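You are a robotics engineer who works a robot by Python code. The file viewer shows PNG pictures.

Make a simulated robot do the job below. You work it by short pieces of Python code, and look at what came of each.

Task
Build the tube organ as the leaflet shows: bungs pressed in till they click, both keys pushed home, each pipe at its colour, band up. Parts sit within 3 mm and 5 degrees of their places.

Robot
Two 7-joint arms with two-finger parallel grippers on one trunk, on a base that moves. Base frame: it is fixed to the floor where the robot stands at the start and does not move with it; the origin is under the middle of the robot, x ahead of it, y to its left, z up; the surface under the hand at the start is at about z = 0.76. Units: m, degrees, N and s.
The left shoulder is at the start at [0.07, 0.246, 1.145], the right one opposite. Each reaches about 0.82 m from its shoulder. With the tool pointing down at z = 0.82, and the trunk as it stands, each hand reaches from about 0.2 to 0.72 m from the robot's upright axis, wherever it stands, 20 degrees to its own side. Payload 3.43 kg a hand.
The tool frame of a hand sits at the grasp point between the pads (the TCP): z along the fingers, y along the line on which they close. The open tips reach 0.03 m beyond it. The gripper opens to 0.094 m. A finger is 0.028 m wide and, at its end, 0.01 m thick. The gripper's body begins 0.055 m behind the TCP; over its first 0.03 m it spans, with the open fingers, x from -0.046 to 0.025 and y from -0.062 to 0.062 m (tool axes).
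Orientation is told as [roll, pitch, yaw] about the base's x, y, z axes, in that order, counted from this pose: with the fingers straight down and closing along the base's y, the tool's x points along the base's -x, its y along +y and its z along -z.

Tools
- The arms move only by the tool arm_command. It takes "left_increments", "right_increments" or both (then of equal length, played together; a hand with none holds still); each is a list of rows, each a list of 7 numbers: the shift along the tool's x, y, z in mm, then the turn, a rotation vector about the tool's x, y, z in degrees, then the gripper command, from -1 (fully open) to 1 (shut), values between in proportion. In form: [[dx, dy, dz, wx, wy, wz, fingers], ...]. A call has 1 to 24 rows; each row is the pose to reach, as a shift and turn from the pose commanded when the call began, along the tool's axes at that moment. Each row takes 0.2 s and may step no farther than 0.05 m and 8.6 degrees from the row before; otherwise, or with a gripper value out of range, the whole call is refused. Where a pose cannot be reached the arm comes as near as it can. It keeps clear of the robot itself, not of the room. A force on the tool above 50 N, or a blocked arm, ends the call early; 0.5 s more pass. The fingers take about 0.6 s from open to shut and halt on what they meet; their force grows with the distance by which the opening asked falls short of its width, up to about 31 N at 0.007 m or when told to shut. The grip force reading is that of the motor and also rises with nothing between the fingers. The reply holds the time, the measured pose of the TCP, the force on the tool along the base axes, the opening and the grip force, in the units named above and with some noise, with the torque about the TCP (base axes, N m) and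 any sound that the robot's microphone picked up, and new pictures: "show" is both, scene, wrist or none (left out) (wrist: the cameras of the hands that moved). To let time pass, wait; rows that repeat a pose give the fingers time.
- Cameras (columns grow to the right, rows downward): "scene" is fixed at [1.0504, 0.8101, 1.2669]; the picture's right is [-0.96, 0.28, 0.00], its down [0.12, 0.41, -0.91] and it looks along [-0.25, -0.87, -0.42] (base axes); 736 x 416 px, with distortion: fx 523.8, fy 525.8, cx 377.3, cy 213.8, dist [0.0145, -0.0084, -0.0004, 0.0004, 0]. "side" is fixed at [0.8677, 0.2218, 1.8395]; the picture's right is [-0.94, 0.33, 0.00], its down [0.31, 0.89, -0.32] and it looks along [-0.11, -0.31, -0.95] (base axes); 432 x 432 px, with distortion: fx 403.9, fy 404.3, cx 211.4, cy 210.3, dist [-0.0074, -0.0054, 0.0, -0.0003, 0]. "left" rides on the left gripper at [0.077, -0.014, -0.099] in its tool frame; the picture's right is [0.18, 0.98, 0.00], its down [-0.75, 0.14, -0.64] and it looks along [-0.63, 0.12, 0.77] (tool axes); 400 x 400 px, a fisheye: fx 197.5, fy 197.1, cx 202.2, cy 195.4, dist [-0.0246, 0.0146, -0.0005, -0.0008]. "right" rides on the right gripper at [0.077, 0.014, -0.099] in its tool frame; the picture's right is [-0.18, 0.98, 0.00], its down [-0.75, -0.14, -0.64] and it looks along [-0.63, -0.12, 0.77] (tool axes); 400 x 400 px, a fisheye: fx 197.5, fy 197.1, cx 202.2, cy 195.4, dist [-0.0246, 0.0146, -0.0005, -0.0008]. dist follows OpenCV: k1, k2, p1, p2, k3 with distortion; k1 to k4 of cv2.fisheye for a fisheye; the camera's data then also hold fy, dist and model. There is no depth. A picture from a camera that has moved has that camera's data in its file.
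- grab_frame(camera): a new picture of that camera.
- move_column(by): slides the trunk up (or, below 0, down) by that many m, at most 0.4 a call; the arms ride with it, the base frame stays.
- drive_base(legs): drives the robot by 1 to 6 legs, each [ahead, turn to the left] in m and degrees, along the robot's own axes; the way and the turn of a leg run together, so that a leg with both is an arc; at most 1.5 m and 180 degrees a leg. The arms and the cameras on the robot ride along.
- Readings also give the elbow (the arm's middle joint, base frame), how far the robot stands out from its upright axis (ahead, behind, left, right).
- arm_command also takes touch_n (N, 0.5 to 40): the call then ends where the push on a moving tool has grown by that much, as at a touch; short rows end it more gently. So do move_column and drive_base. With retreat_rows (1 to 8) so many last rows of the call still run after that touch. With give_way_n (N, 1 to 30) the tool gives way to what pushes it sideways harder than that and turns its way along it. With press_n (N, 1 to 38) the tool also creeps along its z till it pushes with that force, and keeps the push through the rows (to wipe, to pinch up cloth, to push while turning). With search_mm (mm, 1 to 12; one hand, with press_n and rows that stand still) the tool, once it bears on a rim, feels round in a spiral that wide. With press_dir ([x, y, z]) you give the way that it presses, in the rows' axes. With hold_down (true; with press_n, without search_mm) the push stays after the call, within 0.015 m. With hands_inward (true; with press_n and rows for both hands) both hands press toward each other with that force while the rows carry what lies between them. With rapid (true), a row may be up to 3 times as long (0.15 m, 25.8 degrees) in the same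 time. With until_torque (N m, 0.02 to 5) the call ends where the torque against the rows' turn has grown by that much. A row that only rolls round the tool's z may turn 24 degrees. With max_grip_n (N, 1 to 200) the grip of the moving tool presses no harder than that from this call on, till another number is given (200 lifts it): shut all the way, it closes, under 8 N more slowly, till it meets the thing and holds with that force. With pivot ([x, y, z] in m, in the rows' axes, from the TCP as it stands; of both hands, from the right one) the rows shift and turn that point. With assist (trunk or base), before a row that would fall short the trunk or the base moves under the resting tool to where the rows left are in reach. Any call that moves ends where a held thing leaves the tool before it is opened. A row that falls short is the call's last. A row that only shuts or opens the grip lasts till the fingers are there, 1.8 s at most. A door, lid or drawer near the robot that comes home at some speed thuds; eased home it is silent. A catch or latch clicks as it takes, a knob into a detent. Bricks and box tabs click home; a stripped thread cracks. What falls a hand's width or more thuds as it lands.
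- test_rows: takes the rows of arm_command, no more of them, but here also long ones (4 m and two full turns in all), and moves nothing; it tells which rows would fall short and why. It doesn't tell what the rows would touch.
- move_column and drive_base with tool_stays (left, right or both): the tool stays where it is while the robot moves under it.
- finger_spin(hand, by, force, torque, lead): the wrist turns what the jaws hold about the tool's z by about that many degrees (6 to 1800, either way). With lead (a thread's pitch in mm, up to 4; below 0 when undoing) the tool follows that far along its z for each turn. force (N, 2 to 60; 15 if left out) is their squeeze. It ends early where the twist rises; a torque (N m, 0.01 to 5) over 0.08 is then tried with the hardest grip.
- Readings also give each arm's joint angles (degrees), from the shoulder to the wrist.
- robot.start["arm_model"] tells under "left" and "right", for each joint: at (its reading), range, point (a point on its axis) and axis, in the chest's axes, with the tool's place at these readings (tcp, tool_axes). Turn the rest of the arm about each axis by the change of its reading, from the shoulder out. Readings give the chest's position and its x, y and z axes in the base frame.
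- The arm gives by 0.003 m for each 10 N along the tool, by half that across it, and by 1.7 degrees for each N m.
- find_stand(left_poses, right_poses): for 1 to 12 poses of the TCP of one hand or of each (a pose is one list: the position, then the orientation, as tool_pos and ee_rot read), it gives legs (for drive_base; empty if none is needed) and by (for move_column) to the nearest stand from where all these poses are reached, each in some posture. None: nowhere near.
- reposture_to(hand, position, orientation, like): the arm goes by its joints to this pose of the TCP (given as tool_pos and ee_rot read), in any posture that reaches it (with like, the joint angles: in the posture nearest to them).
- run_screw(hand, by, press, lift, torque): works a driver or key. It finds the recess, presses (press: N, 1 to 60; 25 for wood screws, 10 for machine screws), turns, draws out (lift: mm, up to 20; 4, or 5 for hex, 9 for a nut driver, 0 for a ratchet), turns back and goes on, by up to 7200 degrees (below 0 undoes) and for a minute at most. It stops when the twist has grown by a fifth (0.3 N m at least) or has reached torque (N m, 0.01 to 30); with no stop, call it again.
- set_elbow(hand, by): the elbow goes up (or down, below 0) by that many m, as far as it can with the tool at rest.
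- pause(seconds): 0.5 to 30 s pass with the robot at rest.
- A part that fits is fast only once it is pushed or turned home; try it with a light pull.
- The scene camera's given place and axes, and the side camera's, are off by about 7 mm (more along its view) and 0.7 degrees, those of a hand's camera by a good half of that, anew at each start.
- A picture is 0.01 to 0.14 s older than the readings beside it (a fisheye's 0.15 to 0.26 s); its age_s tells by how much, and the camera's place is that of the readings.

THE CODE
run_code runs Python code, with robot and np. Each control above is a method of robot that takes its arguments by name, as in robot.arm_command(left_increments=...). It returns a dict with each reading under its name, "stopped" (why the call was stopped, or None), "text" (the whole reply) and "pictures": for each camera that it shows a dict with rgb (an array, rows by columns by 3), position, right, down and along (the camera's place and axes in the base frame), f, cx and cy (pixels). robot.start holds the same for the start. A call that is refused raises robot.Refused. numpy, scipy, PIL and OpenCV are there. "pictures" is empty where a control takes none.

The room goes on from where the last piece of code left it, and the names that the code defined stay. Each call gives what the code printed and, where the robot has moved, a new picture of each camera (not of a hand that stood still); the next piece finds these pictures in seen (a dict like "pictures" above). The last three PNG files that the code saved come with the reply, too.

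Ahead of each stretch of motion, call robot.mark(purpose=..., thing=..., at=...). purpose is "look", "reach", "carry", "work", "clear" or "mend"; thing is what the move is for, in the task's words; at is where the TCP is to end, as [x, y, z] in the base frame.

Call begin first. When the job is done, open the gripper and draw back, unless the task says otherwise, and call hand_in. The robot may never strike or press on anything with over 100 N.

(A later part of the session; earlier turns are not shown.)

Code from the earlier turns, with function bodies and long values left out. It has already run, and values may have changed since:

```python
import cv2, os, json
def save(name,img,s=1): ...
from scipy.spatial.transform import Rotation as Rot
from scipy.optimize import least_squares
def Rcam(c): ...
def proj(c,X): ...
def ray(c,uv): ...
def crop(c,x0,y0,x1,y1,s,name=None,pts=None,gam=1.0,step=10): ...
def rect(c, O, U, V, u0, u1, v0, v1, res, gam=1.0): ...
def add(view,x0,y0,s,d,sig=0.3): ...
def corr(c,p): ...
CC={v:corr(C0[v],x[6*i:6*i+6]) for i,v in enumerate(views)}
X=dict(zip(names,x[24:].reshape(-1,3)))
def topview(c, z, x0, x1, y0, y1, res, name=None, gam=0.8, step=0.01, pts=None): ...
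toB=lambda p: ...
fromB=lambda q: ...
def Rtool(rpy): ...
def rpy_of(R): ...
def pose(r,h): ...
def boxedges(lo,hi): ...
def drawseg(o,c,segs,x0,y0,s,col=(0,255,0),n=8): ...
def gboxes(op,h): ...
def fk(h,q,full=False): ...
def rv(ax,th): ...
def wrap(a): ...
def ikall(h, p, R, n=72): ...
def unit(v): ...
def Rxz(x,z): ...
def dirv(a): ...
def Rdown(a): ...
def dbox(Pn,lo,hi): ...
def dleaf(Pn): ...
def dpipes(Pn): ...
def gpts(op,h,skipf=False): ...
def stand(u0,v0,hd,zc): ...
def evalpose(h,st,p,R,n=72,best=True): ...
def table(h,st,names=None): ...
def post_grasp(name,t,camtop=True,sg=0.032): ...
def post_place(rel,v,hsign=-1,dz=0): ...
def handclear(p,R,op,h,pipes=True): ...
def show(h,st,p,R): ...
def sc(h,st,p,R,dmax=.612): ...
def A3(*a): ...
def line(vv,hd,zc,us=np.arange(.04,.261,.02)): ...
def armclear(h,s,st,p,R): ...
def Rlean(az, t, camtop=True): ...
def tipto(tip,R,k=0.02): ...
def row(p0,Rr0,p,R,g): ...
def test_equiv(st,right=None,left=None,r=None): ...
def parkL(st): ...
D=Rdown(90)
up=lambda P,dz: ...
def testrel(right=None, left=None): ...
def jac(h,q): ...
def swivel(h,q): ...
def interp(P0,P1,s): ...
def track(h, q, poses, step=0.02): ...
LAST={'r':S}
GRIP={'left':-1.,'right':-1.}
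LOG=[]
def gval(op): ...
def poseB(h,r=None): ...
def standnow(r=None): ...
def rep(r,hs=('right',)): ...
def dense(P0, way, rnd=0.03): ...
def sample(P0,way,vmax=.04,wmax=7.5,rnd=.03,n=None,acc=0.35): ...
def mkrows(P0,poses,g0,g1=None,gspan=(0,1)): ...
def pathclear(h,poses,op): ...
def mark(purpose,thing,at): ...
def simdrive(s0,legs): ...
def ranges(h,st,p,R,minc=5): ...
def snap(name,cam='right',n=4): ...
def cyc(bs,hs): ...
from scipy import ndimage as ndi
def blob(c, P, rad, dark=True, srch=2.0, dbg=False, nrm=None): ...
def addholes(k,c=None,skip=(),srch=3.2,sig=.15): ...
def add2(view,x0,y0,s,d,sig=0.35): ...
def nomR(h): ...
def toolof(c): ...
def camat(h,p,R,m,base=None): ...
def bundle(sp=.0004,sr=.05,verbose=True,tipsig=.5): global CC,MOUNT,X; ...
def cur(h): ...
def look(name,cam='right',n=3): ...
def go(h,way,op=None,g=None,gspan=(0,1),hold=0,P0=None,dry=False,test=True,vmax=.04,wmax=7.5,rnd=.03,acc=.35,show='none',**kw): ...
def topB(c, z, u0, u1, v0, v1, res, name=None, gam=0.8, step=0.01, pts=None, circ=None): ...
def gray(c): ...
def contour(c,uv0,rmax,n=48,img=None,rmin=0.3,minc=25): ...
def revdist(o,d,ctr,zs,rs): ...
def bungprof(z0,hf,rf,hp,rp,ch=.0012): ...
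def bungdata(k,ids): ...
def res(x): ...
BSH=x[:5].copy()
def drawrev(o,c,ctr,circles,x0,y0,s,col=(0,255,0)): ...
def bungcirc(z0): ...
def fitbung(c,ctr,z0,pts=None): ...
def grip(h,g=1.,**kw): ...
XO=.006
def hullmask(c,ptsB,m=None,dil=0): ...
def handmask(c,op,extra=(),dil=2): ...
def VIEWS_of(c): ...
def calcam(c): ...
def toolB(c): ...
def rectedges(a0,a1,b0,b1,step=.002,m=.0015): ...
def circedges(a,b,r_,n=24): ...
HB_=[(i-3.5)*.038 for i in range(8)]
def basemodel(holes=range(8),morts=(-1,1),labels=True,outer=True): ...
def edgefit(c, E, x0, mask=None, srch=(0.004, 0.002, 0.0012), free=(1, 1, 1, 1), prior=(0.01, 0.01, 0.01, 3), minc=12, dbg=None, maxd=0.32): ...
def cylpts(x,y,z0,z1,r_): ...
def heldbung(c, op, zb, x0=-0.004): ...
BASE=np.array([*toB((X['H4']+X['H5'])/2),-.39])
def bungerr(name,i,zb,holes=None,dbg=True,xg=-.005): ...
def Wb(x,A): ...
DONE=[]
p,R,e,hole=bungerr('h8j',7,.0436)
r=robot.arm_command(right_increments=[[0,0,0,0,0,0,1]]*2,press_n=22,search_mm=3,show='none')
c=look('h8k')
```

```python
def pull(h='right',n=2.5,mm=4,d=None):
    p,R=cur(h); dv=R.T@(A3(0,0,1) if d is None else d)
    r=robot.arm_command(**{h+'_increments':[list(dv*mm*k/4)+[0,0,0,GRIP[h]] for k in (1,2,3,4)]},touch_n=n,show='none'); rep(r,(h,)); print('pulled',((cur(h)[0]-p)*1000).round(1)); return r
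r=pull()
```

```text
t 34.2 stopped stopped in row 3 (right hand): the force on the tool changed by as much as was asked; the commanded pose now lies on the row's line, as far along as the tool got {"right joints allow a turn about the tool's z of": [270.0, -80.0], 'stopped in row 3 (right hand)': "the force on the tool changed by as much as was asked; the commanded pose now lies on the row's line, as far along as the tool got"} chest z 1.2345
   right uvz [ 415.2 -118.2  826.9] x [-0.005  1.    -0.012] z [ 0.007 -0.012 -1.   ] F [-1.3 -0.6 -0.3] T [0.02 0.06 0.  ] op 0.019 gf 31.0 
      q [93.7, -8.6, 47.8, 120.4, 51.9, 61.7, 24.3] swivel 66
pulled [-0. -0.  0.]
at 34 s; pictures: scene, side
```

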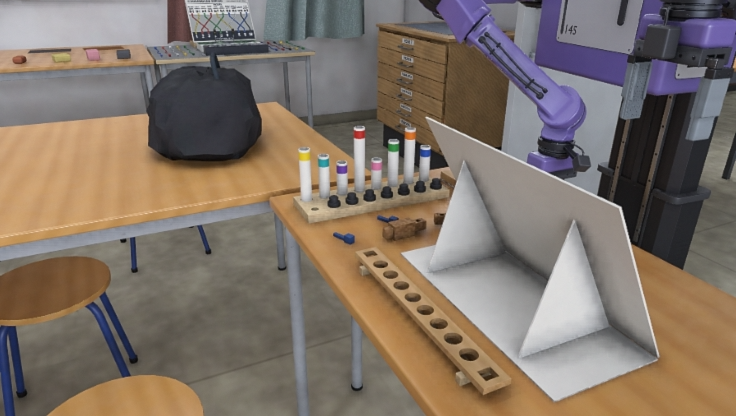

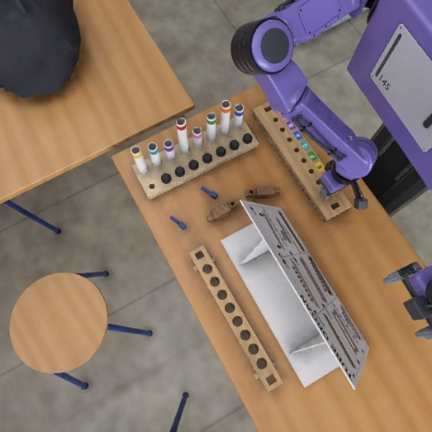

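```python
def go(h,way,op=None,g=None,gspan=(0,1),hold=0,P0=None,dry=False,test=True,vmax=.04,wmax=7.5,rnd=.03,acc=.35,show='none',first=False,tail=None,**kw):
    # first: open in place in a first row; tail: grip values of rows that repeat the last pose
    P0=P0 or cur(h); g1=gval(op) if op is not None else (GRIP[h] if g is None else g)
    poses=sample(P0,way,vmax,wmax,rnd,acc=acc)
    g0=GRIP[h] if first is False else (g1 if first is True else gval(first))
    rows=([[0,0,0,0,0,0,g0]] if first is not False else [])+mkrows(P0,poses,g0,g1,gspan); rows+=[rows[-1]]*hold
    for gt in (tail or []): rows.append(rows[-1][:6]+[gt]); g1=gt
    if len(rows)>24: raise ValueError('rows %d'%len(rows))
    if test or dry:
        t=robot.test_rows(**{h+'_increments':rows})['text']
        if dry: print(len(rows),'rows',t,pathclear(h,poses,max(LAST['r'][h+'_opening'],(1-g1)*.047))); return poses
        if 'every row' not in t: raise ValueError(t)
    r=robot.arm_command(**{h+'_increments':rows},show=show,**kw); GRIP[h]=g1
    rep(r,(h,)); p,R=cur(h)
    print('      cam-pose',(p*1000).round(1),'off aim',((p-way[-1][0])*1000).round(1),Rot.from_matrix(R@way[-1][1].T).as_rotvec(degrees=True).round(2))
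    return r
def rep(r,hs=('right',)):
    LAST['r']=r; LOG.append({k:v for k,v in r.items() if k!='pictures'})
    known={'stopped','text','time_s','pictures','trunk travel left (down, up)','robot x, y, heading','stands out','chest position','chest axes'}
    ex={k:v for k,v in r.items() if k not in known and not k.startswith(('left_','right_','stopped in')) and 'joints allow' not in k}
    ex.update({k:toB(v).round(1).tolist() if np.ndim(v) else v for k,v in r.items() if k.startswith(tuple(h+'_' for h in hs)) and k.split('_',1)[-1] not in ('tool_pos','ee_rot','force','wrist_torque','opening','gripper_force','joint angles','elbow')})
    print('t',r['time_s'],'stopped',(r['stopped'] or '-')[:110],ex,'chest z',r['chest position'][2])
    for h in hs:
        p,R=poseB(h,r)
        print('  ',h,'uvz',(p*1000).round(1),'F',toB(r[h+'_force']).round(1),'T',toB(r[h+'_wrist_torque']).round(2),'op',r[h+'_opening'],'gf',r[h+'_gripper_force'],'q',np.round(r[h+'_joint angles']).astype(int).tolist(),'sw',round(swivel(h,r[h+'_joint angles'])))
    return r
BW=np.array([toB(X['B%d'%i])[:2] for i in range(8)])+[.0007,0]; ZTRAY=.7775
def tobung(i):
    p,R=cur('right'); b=BW[i]; mark('reach','bung',A3(b[0],b[1]+XO,.8215))
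    if b[0]>.56 and p[1]>-.3: way=[(A3(p[0],p[1],.862),D),(A3(.50,-.32,.862),D),(A3(b[0],b[1]+XO+.003,.862),D),(A3(b[0],b[1]+XO+.001,.842),D)]; rn=[.02,.1,.015]
    else: way=[(A3(p[0],p[1],.862),D),(A3(b[0],b[1]+XO+.003,.862),D),(A3(b[0],b[1]+XO+.001,.842),D)]; rn=[.02,.015]
    pc=pathclear('right',sample((p,R),way,rnd=rn),.034); print(pc); assert pc['leaf']>25 and pc['pipes']>=4
    go('right',way,op=.034,first=True,rnd=rn,hold=2)
    return seebung(i)
def seebung(i):
    c=look('b%dpre'%i); p,R=toolB(c); m=handmask(c,LAST['r']['right_opening'],dil=1)
    P=fromB([*BW[i],ZTRAY+.011]); pts=contour(c,proj(c,P),25,n=90); pts=pts[ndi.map_coordinates(m,[pts[:,1],pts[:,0]],order=0)==0]
    o=toB(c['position']); d=toB(ray(c,pts))
    sol=least_squares(lambda x:revdist(o,d,x[:2],*bungprof(x[2],*BSH[1:]))/.0002,[*BW[i],ZTRAY],loss='cauchy',x_scale=.001)
    z0=.5*(sol.x[2]+ZTRAY); ct,dr,q=fitbung(c,BW[i],z0,pts)
    print('bung',i,(ct*1000).round(1),'free z',(sol.x*1000).round(1),'n',len(pts),q.round(2),'tcp',(p*1000).round(1))
    o_=crop(c,150,110,260,210,6,gam=.6); drawrev(o_,c,ct,bungcirc(z0),150,110,6); save('b.png',o_)
    return ct,z0
DONE=[7]
ct,z0=tobung(6)
```

```text
{'leaf': 83, 'pipes': 21, 'zmin': np.float64(50.4)}
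t 38.5 stopped - {'right_mean force': [0.9, -0.7, -0.7]} chest z 1.2345
   right uvz [ 781.6 -374.3  842.1] F [ 1.  -0.9  0. ] T [-0.    0.03  0.03] op 0.0342 gf 0.0 q [96, 22, 40, 70, 102, 57, -75] sw 46
      cam-pose [ 784.3 -374.2  841.7] off aim [ 0.8 -1.6 -0.3] [ 0.07  0.07 -0.16]
bung 6 [ 784.6 -379.4] free z [ 784.6 -379.6  777. ] n 90 0.39 tcp [ 784.3 -374.2  841.7]
at 38 s; pictures: scene, right, side, b.png
```

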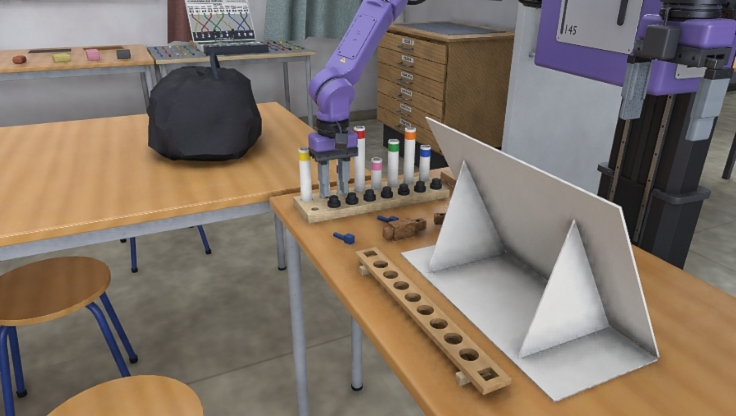

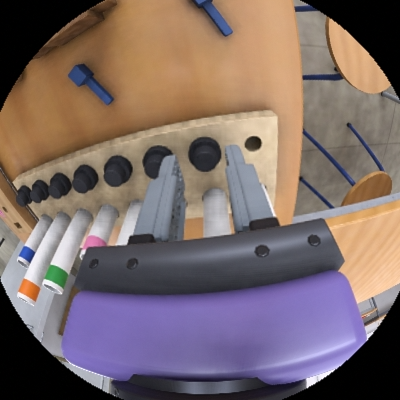

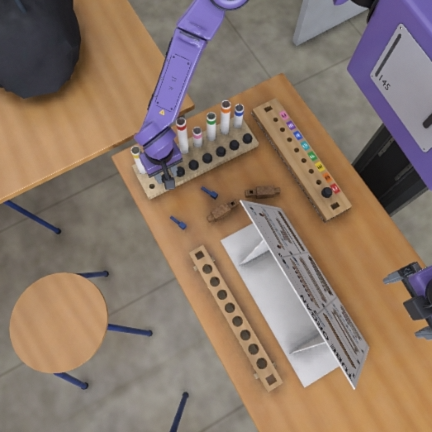

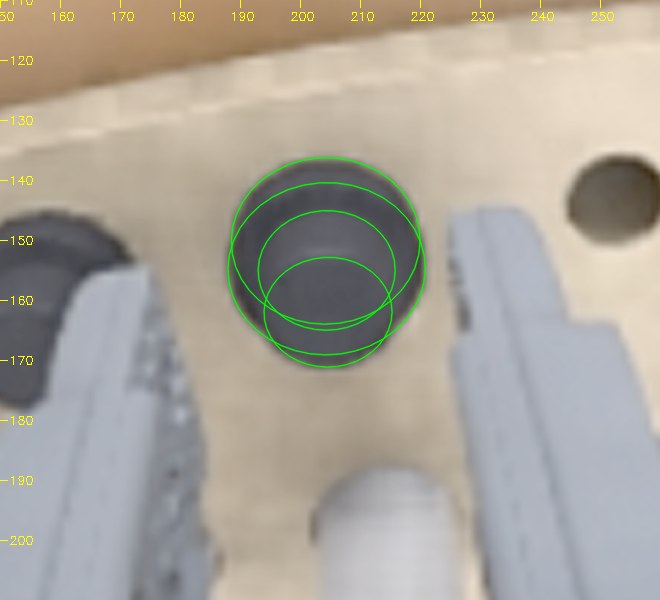

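```python
def takebung(i,j,ct,z0,xo=.0065):
    go('right',[(A3(ct[0]+.0003,ct[1]+xo,z0+.0440),D)],vmax=.012,acc=.5,hold=1,tail=[1.,1.])
    op=LAST['r']['right_opening']; assert .017<op<.021,op
    c=look('b%dc'%i); p,R=toolB(c); zb=p[2]-z0; xy,x3,n,q=heldbung(c,op,zb,-xo); print('in hand',xy*1000,zb,x3*1000)
    if abs(x3[2])<.002: zb+=x3[2]*.4
    hj=Wb(BASE,np.array([0,HB_[j]])); t=hj+A3(0,-xy[0]-.0005,zb)
    mark('carry','bung',t)
    if p[0]>.56 and t[1]>-.3: way=[(A3(p[0],p[1]+.001,.875),D),(A3(.50,-.32,.875),D),(t+[0,0,.046],D),(t+[0,0,.022],D)]; rn=[.025,.1,.015]
    else: way=[(A3(p[0],p[1]+.001,.875),D),(t+[0,0,.048],D),(t+[0,0,.022],D)]; rn=[.022,.018]
    pc=pathclear('right',sample((p,R),way,rnd=rn),.02); print(pc); assert pc['leaf']>25 and pc['pipes']>=3
    go('right',way,rnd=rn,hold=2)
    return zb,xy
def setbung(j,zb,xy,check=True):
    p,R,e,hole=bungerr('h%dh'%j,j,zb,xg=xy[0]); assert np.abs(e[:2]).max()<.006
    mark('work','bung',A3(p[0]+e[0],p[1]+e[1],hole[2]+zb))
    go('right',[(A3(p[0]+e[0],p[1]+e[1],hole[2]+zb+.016),D),(A3(p[0]+e[0],p[1]+e[1],hole[2]+zb+.009),D)],vmax=.004,rnd=.002,acc=.6,touch_n=8)
    r=rep(robot.arm_command(right_increments=[[0,0,0,0,0,0,1]]*2,press_n=22,search_mm=3,show='none'))
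    p2,_=cur('right'); print('above seat mm',round((p2[2]-hole[2]-zb)*1000,1))
    if 'heard' not in r: print('NO CLICK'); return False
    r=pull(); ok=r['stopped'] is not None and cur('right')[0][2]-p2[2]<.002
    if ok: DONE.append(j)
    print('holds',ok); return ok
zb,xy=takebung(6,6,ct,z0)
p,R,e,hole=bungerr('h6h',6,zb,xg=xy[0])
```

```text
t 40.2 stopped - {'right_mean force': [-0.8, 0.7, -0.1]} chest z 1.2344
   right uvz [ 783.6 -373.1  821.4] F [-2.1  0.4  0.3] T [ 0.02  0.1  -0.02] op 0.0194 gf 30.4 q [92, 20, 40, 66, 103, 57, -76] sw 46
      cam-pose [ 784.1 -372.8  820.4] off aim [-0.8  0.1 -0.9] [-0.02  0.15  0.33]
in hand [-6.82 -0.55] 0.04312508497756673 [-6.35  -0.344 -0.756]
{'leaf': 85, 'pipes': 20, 'zmin': np.float64(43.4)}
t 44.0 stopped - {'right_mean force': [-0.0, 0.4, -0.3]} chest z 1.2328
   right uvz [ 416.5 -151.4  847. ] F [ 0.3 -0.5 -0.1] T [-0.   -0.02  0.  ] op 0.0194 gf 31.1 q [99, -3, 47, 128, 51, 60, 26] sw 63
      cam-pose [ 416.3 -152.6  846.4] off aim [ 1.5  1.1 -1.3] [ 0.02 -0.08 -0.19]
in hand [-6.08 -0.16] (free z [-5.08  0.35 -1.78] ) n 35 | hole [ 414.3 -161.6  783.3] yaw -0.38 (156, 0.21) | tcp [ 416.3 -152.6  846.4] | err [-1.87 -3.  ]
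at 44 s; pictures: scene, right, side, a.png
```

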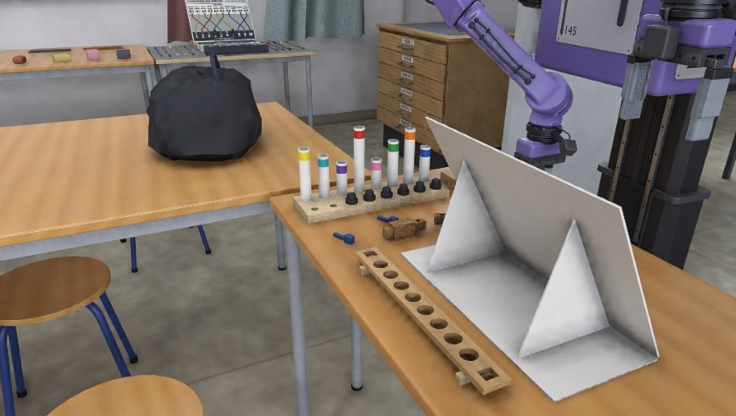

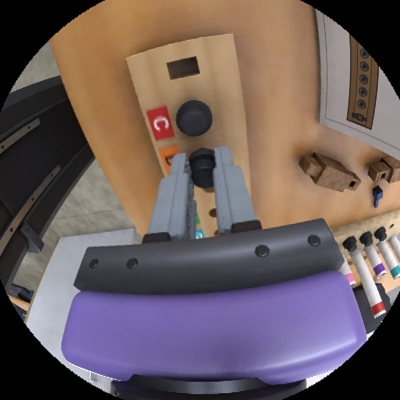

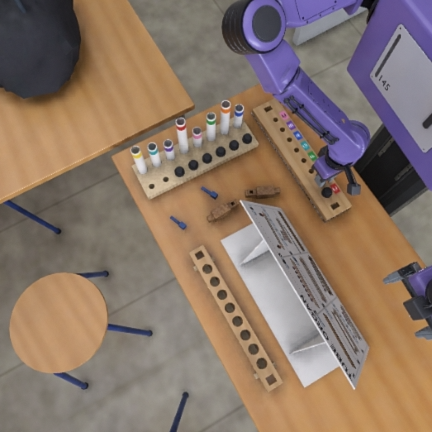

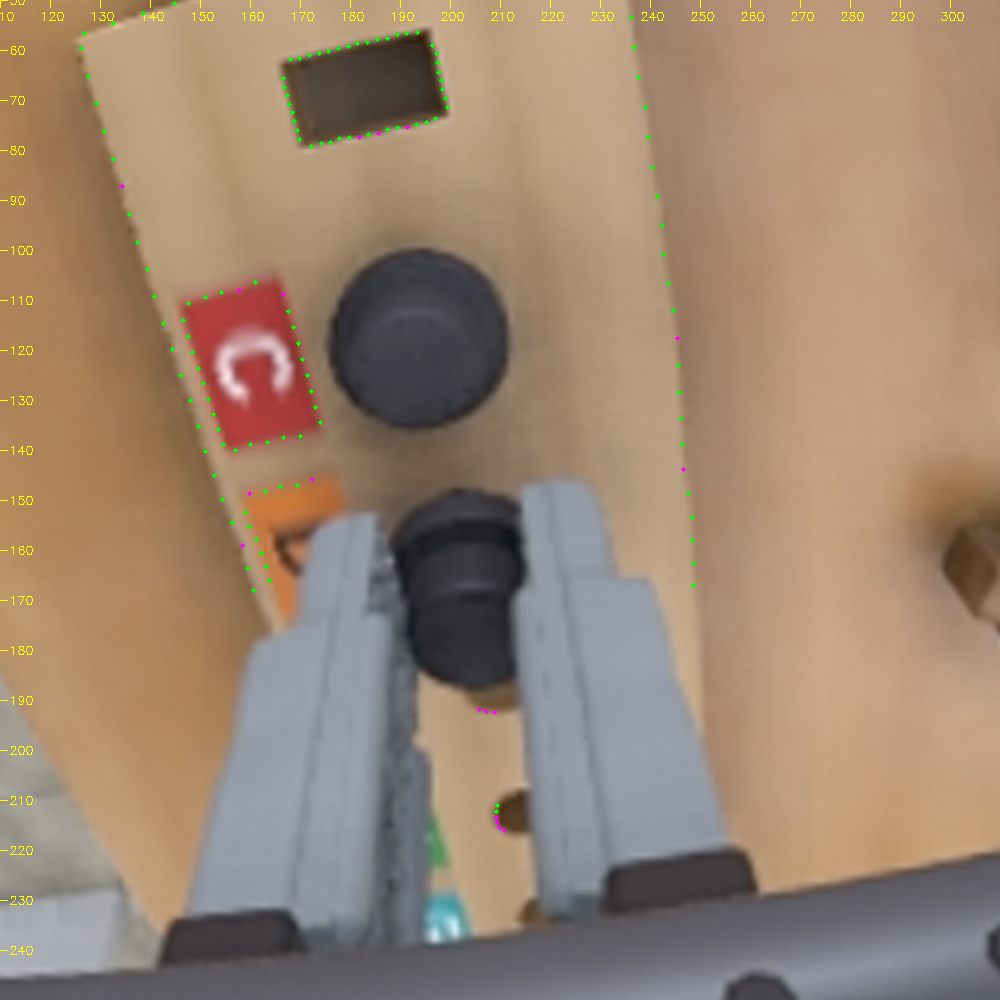

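```python
BASE=BASE+[-.0002,-.0012,0,0]
def setbung(j,zb,xy):
    p,R,e,hole=bungerr('h%dh'%j,j,zb,xg=xy[0]); c=CC['h%dh'%j]
    xy2=heldbung(c,LAST['r']['right_opening'],zb,xy[0])[0]; e=hole-(p+R@A3(.5*(xy[0]+xy2[0]),-.0003,zb+.012)); print('use',e[:2]*1000)
    assert np.abs(e[:2]).max()<.006
    mark('work','bung',A3(p[0]+e[0],p[1]+e[1],hole[2]+zb))
    go('right',[(A3(p[0]+e[0],p[1]+e[1],hole[2]+zb+.016),D),(A3(p[0]+e[0],p[1]+e[1],hole[2]+zb+.009),D)],vmax=.004,rnd=.002,acc=.6,touch_n=8)
    r=rep(robot.arm_command(right_increments=[[0,0,0,0,0,0,1]]*2,press_n=22,search_mm=3,show='none'))
    p2,_=cur('right'); print('above seat mm',round((p2[2]-hole[2]-zb)*1000,1))
    if 'heard' not in r: print('NO CLICK'); return False
    r=pull(); ok=r['stopped'] is not None and cur('right')[0][2]-p2[2]<.002
    if ok: DONE.append(j)
    print('holds',ok); return ok
ok=setbung(6,zb,xy)
```

```text
in hand [-6.08 -0.18] (free z [-4.98  0.38 -1.92] ) n 35 | hole [ 414.3 -161.6  783.3] yaw -0.38 (157, 0.22) | tcp [ 416.3 -152.6  846.4] | err [-1.85 -3.  ]
use [-1.727 -2.631]
t 45.4 stopped - {} chest z 1.2329
   right uvz [ 413.8 -153.5  837.1] F [2.9 0.6 3. ] T [-0.03 -0.12  0.  ] op 0.0194 gf 30.9 q [98, -3, 45, 128, 49, 59, 27] sw 63
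      cam-pose [ 414.8 -154.4  836.7] off aim [0.2 0.8 1.6] [-0.12 -0.29 -0.25]
t 50.2 stopped stopped in row 2 (right hand): it sank and bears again, or is held from two sides; the commanded pose is now t {'the right tool went since the first touch': [0.0007, 0.0003, -0.0069], 'heard': 'snap', 'right_mean force': [2.3, -0.1, 8.2]} chest z 1.2324
   right uvz [ 415.1 -154.   827.2] F [-1.6  0.1 -0.1] T [-0.    0.03 -0.02] op 0.0194 gf 31.1 q [96, -4, 44, 126, 50, 58, 26] sw 63
above seat mm 0.0
t 51.2 stopped stopped in row 3 (right hand): the force on the tool changed by as much as was asked; the commanded pose now l {} chest z 1.2329
   right uvz [ 415.  -154.   827.3] F [-1.2  0.2 -0.7] T [-0.03  0.05  0.04] op 0.0194 gf 31.1 q [96, -4, 44, 126, 50, 59, 26] sw 63
pulled [0.  0.1 0. ]
holds True
at 51 s; pictures: scene, right, side, a.png
```

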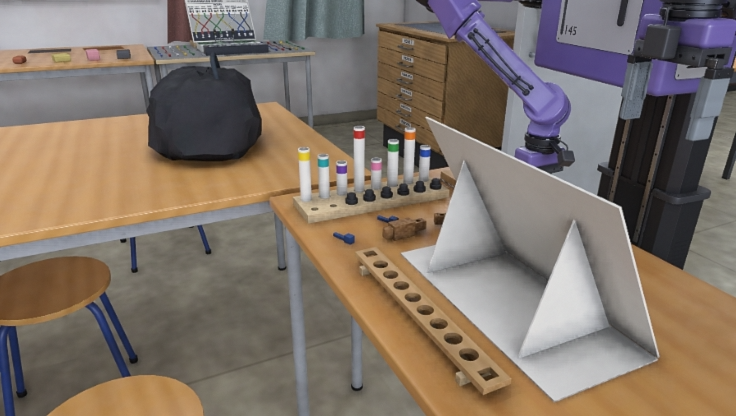

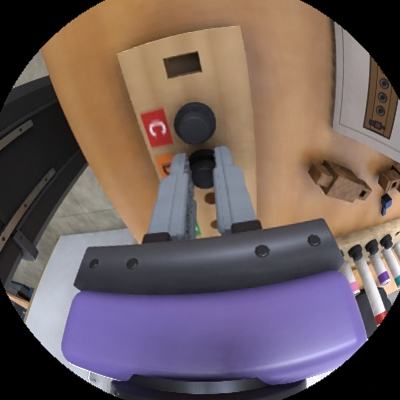

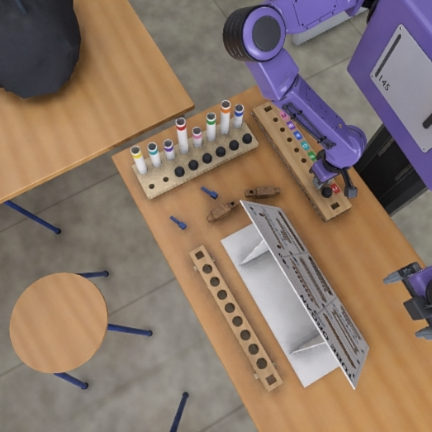

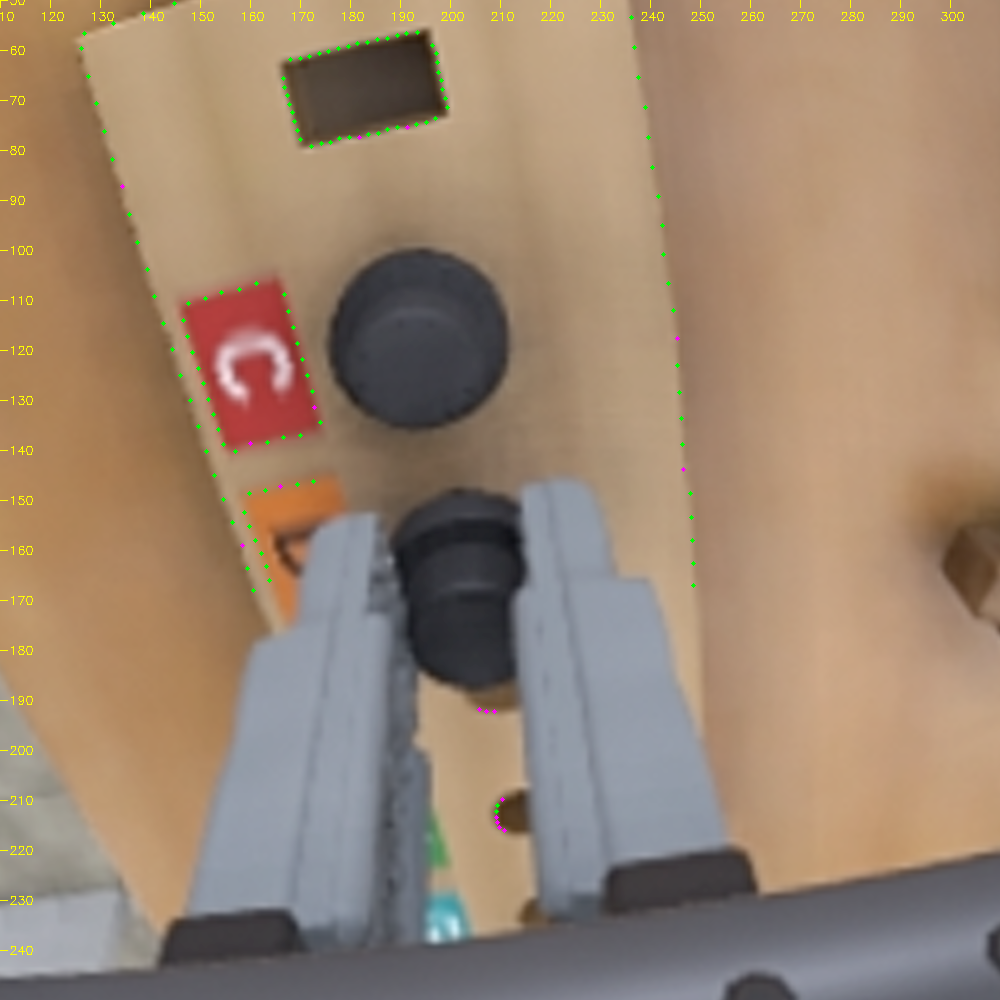

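```python
ct,z0=tobung(5); zb,xy=takebung(5,5,ct,z0); ok=setbung(5,zb,xy)
```

```text
{'leaf': 86, 'pipes': 14, 'zmin': np.float64(49.3)}
t 55.0 stopped - {'right_mean force': [1.0, -0.1, -0.7]} chest z 1.2328
   right uvz [ 738.6 -370.8  842.6] F [-0.2 -0.8 -0.3] T [0.   0.   0.03] op 0.0341 gf 0.0 q [102, 25, 35, 83, 100, 51, -65] sw 44
      cam-pose [ 739.3 -371.5  840.9] off aim [-0.3  0.4 -1.1] [-0.07  0.1  -0.08]
bung 5 [ 740.7 -378.8] free z [ 740.7 -379.1  776.2] n 87 0.41 tcp [ 739.3 -371.5  840.9]
t 56.8 stopped - {'right_mean force': [-0.1, 0.2, -0.2]} chest z 1.2328
   right uvz [ 739.5 -370.7  823.6] F [-0.6 -0.4 -0.1] T [-0.02  0.02  0.01] op 0.019 gf 30.8 q [99, 24, 36, 80, 100, 50, -65] sw 44
      cam-pose [ 740.9 -371.5  821.8] off aim [-0.1  0.8  1. ] [-0.11  0.16  0.02]
in hand [-7.335 -0.583] 0.04495247049972484 [-6.485 -0.216 -1.471]
{'leaf': 88, 'pipes': 17, 'zmin': np.float64(44.9)}
t 60.2 stopped - {'right_mean force': [-0.1, 0.4, -0.6]} chest z 1.2326
   right uvz [ 414.  -192.9  847.1] F [ 0.4  0.2 -0.2] T [-0.04  0.03 -0.01] op 0.019 gf 31.1 q [101, 4, 42, 134, 46, 58, 27] sw 62
      cam-pose [ 414.5 -192.6  847.6] off aim [ 0.2 -0.2 -1.7] [ 0.   -0.05 -0.1 ]
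in hand [-7.27 -0.65] (free z [-5.86  0.1  -2.08] ) n 35 | hole [ 415.  -198.8  782.8] yaw -0.49 (191, 0.23) | tcp [ 414.5 -192.6  847.6] | err [1.15 1.07]
use [0.795 1.101]
t 61.7 stopped - {} chest z 1.2326
   right uvz [ 413.6 -193.6  838.1] F [1.2 1.5 0.5] T [ 0.08 -0.07  0.01] op 0.019 gf 30.9 q [99, 3, 41, 133, 43, 58, 28] sw 62
      cam-pose [ 414.6 -193.1  836.9] off aim [-0.7 -1.6  0.7] [ 0.27 -0.14  0.16]
t 66.4 stopped stopped in row 2 (right hand): it sank and bears again, or is held from two sides; the commanded pose is now t {'the right tool went since the first touch': [0.0005, 0.0015, -0.007], 'heard': 'snap', 'right_mean force': [1.2, 1.8, 8.3]} chest z 1.2315
   right uvz [ 414.3 -191.6  826.4] F [-0.1  0.8  0.1] T [ 0.01 -0.   -0.02] op 0.019 gf 30.5 q [98, 1, 41, 130, 45, 58, 26] sw 62
above seat mm -0.2
t 67.5 stopped stopped in row 3 (right hand): the force on the tool changed by as much as was asked; the commanded pose now l {} chest z 1.2319
   right uvz [ 414.3 -191.6  826.5] F [ 0.1 -0.2  0.1] T [ 0.02  0.01 -0.01] op 0.019 gf 31.1 q [98, 1, 41, 130, 45, 58, 26] sw 62
pulled [-0.   0.   0.1]
holds True
at 68 s; pictures: scene, right, side, b.png, a.png
```

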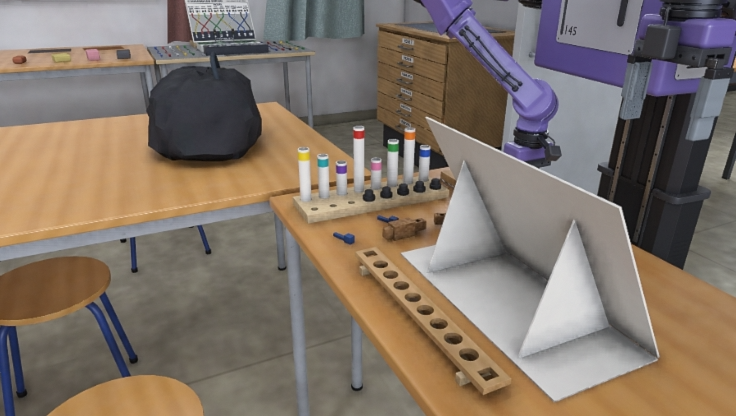

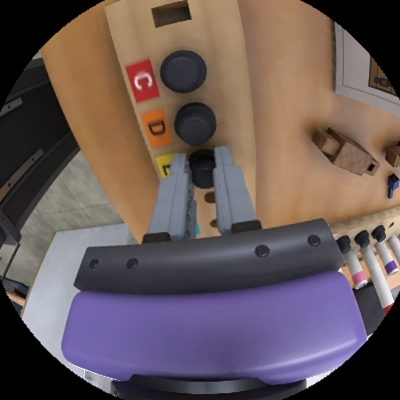

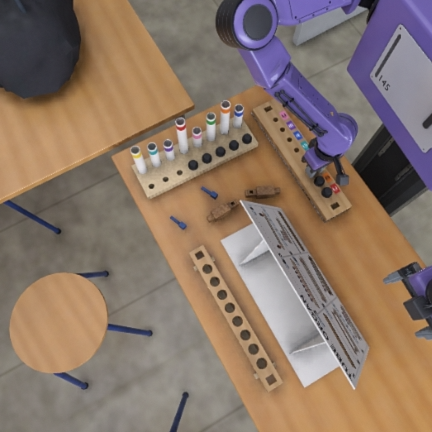

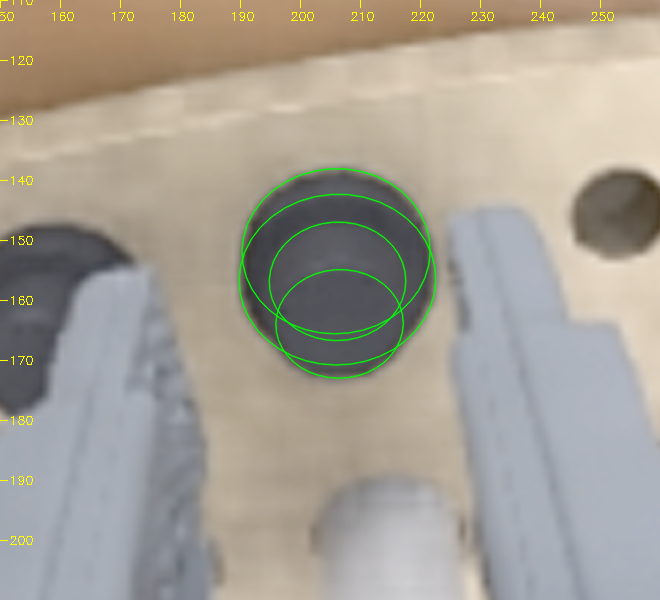

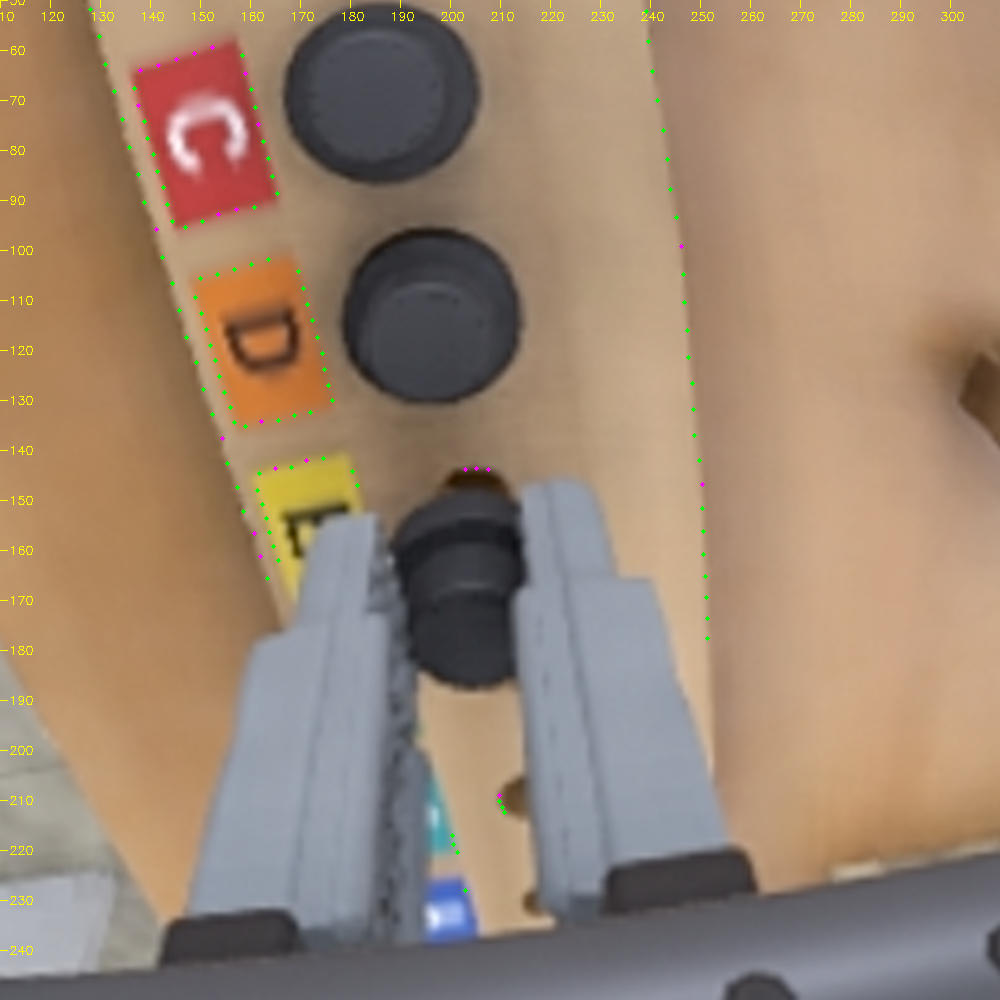

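```python
for k in ('R1','R2','R3','s_left','side'): CC[k]['cam']=CC[k].get('cam')
ims=[topB(CC[k],.7845,.51,.76,-.26,-.18,.00018,gam=.7) for k in ('R3','R1','s_left')]
save('a.png',np.vstack(ims))
save('b.png',np.vstack([crop(CC['h6h'],285,140,400,205,12,gam=.6),crop(CC['b8pre'],10,15,125,80,12,gam=.6)]))
```

```text
at 68 s; pictures: a.png, b.png
```

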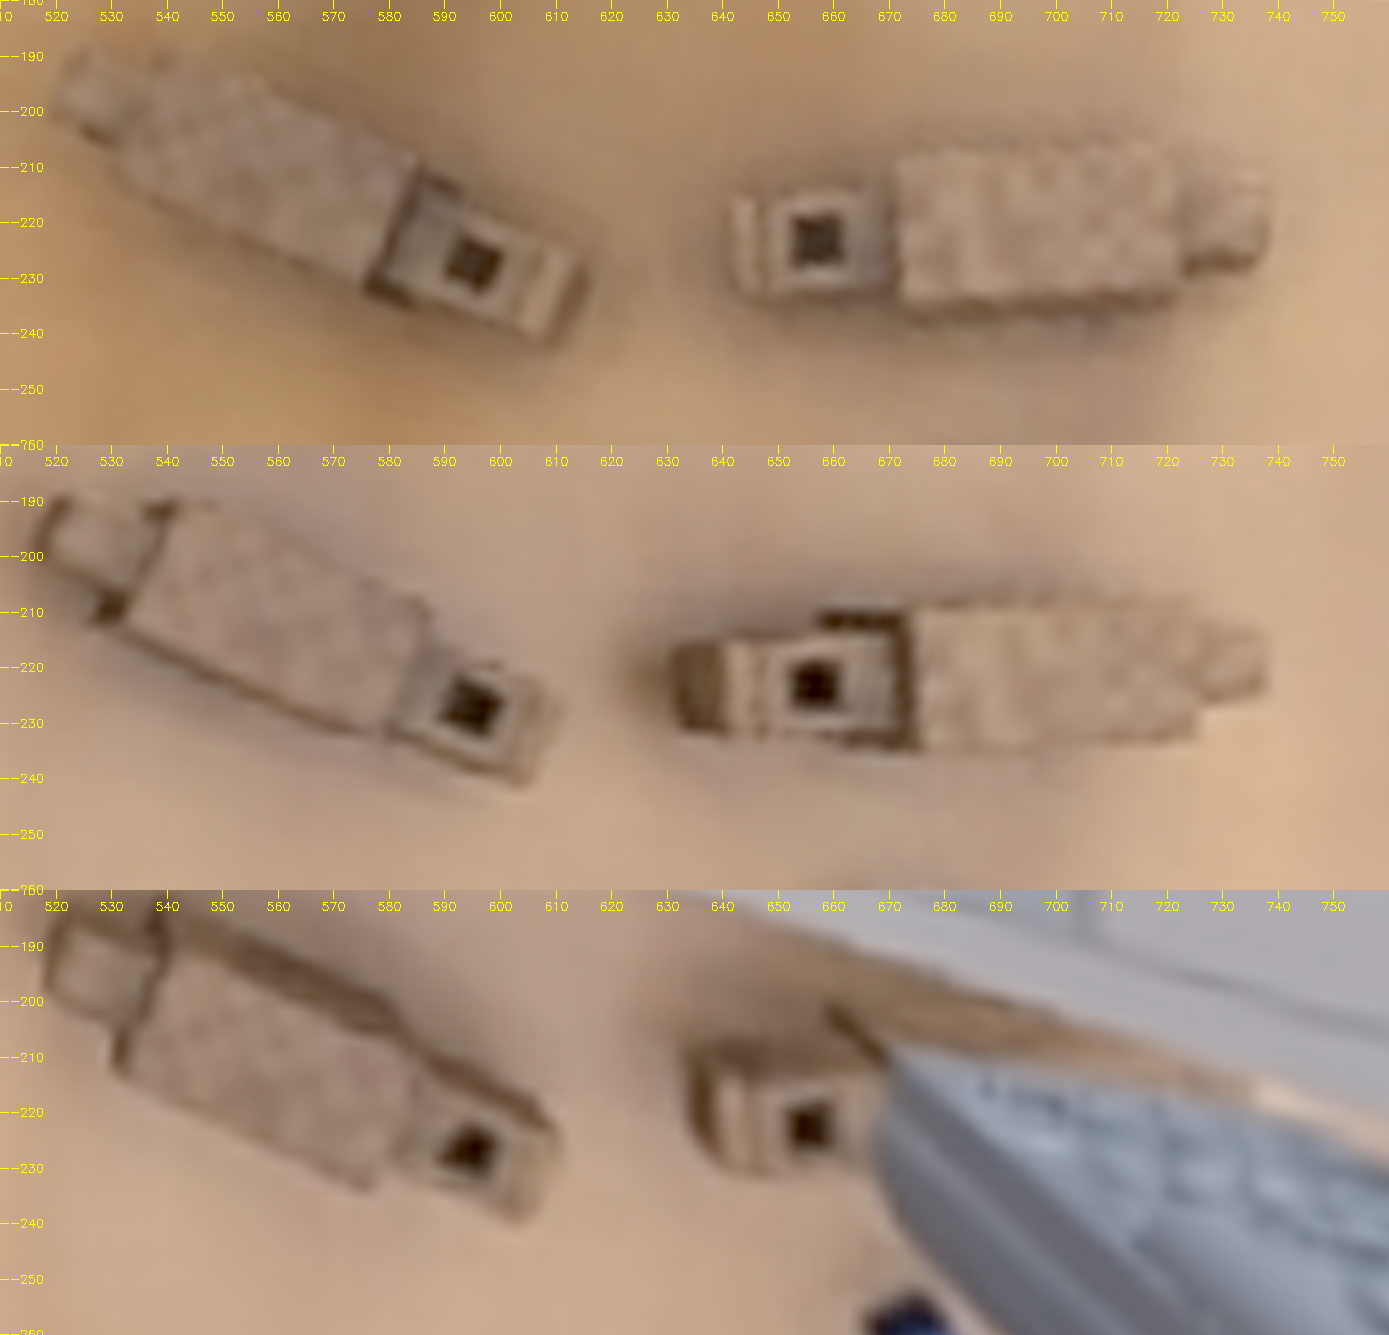

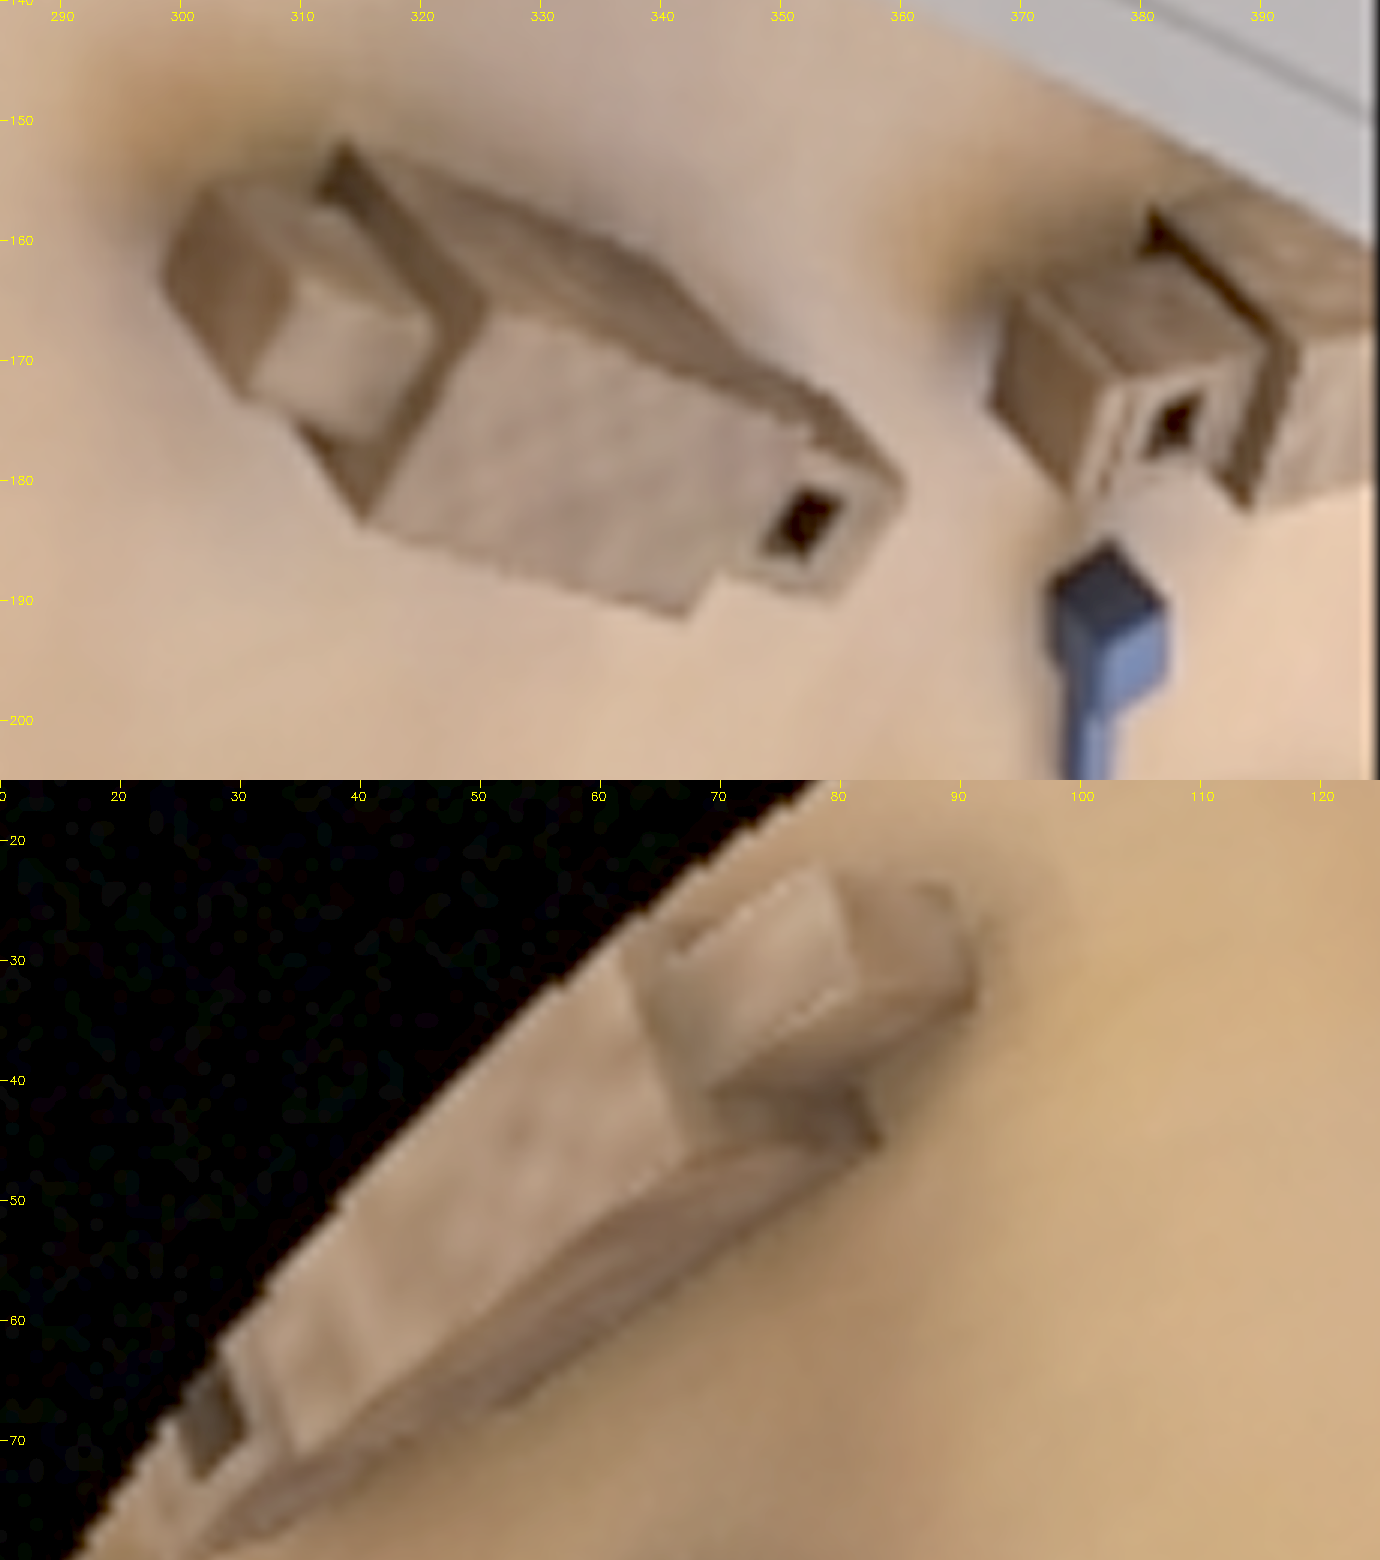

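```python
def frompix(z,u0,v1,res,px,c): return proj(c,fromB([u0+px[0]*res,v1-px[1]*res,z]))
# (post, view, (length code, across sign, up sign), pixel)
PO=[]
def P_(nm,k,d,f):
    for key,px in d.items(): PO.append((nm,k,key,f(px)))
P_('A','h6h',{('b0',1,1):(487,300),('b0',-1,1):(363,526),('b0',1,-1):(346,144),('b1',-1,1):(687,620),('b1',1,1):(812,432),('h',0,1):(801,521),('f',-1,1):(243,402),('f',1,1):(292,287),('f',1,-1):(210,188),('f',-1,-1):(160,280),('f0',1,1):(433,322),('f0',-1,1):(362,442)},lambda p:np.array([285+p[0]/12,140+p[1]/12]))
P_('B','h6h',{('b1',-1,1):(1298,345),('b1',1,1):(1250,513),('b1',-1,-1):(1153,206),('h',0,1):(1173,423),('t',-1,1):(1103,380),('t',1,1):(1070,500),('t',1,-1):(988,402),('t',-1,-1):(1010,290)},lambda p:np.array([285+p[0]/12,140+p[1]/12]))
P_('B','b8pre',{('b0',1,1):(686,1163),('b0',-1,1):(618,958),('b0',1,-1):(884,1143),('b1',1,1):(297,1455),('f',-1,1):(827,870),('f',1,1):(858,985),('f',1,-1):(976,995),('f',-1,-1):(948,885)},lambda p:np.array([10+p[0]/12,15+(p[1]-780)/12]))
P_('B','R3',{('b1',-1,1):(897,155),('b1',1,1):(901,302),('b0',-1,1):(1175,142),('b0',1,1):(1181,290),('h',0,1):(817,240)},lambda p:frompix(.7845,.51,-.18,.00018,p,CC['R3']))
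P_('A','R3',{('b1',1,1):(418,158),('b1',-1,1):(365,283),('h',0,1):(472,265)},lambda p:frompix(.7845,.51,-.18,.00018,p,CC['R3']))
P_('B','R1',{('b1',-1,1):(915,608-445),('b1',1,1):(920,750-445),('b0',1,1):(1198,738-445),('h',0,1):(814,684-445)},lambda p:frompix(.7845,.51,-.18,.00018,p,CC['R1']))
P_('A','R1',{('b1',1,1):(432,607-445),('b0',-1,1):(122,622-445),('b0',1,1):(175,497-445),('h',0,1):(471,707-445)},lambda p:frompix(.7845,.51,-.18,.00018,p,CC['R1']))
P_('A','s_left',{('b0',-1,1):(115,1072-890),('b1',-1,1):(372,1192-890),('h',0,1):(470,1152-890)},lambda p:frompix(.7845,.51,-.18,.00018,p,CC['s_left']))
def postpt(d,key):
    L,w,t,lf,wf,tf,lh,tt,lt,wt,tte=d; k,a,b=key
    return {'b0':(0,w,t),'b1':(L,w,t),'f':(-lf,wf,tf),'f0':(0,.007,.011),'h':(L+lh,0,tt),'t':(L+lt,wt,tte)}[k]*np.array([1,a,b])
vs=['h6h','b8pre','R1','s_left']
def res(x):
    r=[]
    for nm,k,key,uv in PO:
        o=x[0:3] if nm=='A' else x[3:6]; q=postpt(x[7:18],key); pv=dirv(o[2]); off=x[18+3*vs.index(k):21+3*vs.index(k)] if k in vs else 0
        r.append((proj(CC[k],fromB(A3(o[0],o[1],x[6])+pv*q[0]+np.cross([0,0,1],pv)*q[1]+[0,0,q[2]]+off))-uv)/.4)
    return np.r_[np.ravel(r),x[18:]/.001]
sol=least_squares(res,np.r_[.536,-.202,-23.5,.722,-.22,183,.774,.05,.0125,.014,.016,.006,.01,.0155,.009,.031,.008,.008,np.zeros(12)],x_scale=.001,loss='soft_l1'); x=sol.x
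print(x[:6],x[6]*1000,'L,w,t,lf,wf,tf,lh,tt,lt,wt,tte',x[7:18]*1000,x[18:]*1000,np.sqrt(np.mean(sol.fun**2)))
PD=x[7:18].copy(); POST={'A':(A3(x[0],x[1],0),x[2]),'B':(A3(x[3],x[4],0),x[5])}; PZ=x[6]
```

```text
[  0.536  -0.201 -23.884   0.722  -0.22  182.564] 773.2462050785249 L,w,t,lf,wf,tf,lh,tt,lt,wt,tte [49.99  12.419 15.19  16.217  5.675  9.594 14.97   9.635 30.865  8.2    9.392] [-0.114 -0.598 -0.864 -0.076 -0.437  0.213  0.272 -0.019  0.352 -0.041  0.018  0.049] 1.2149056520991284
at 68 s; pictures: none, as the robot has not moved
```

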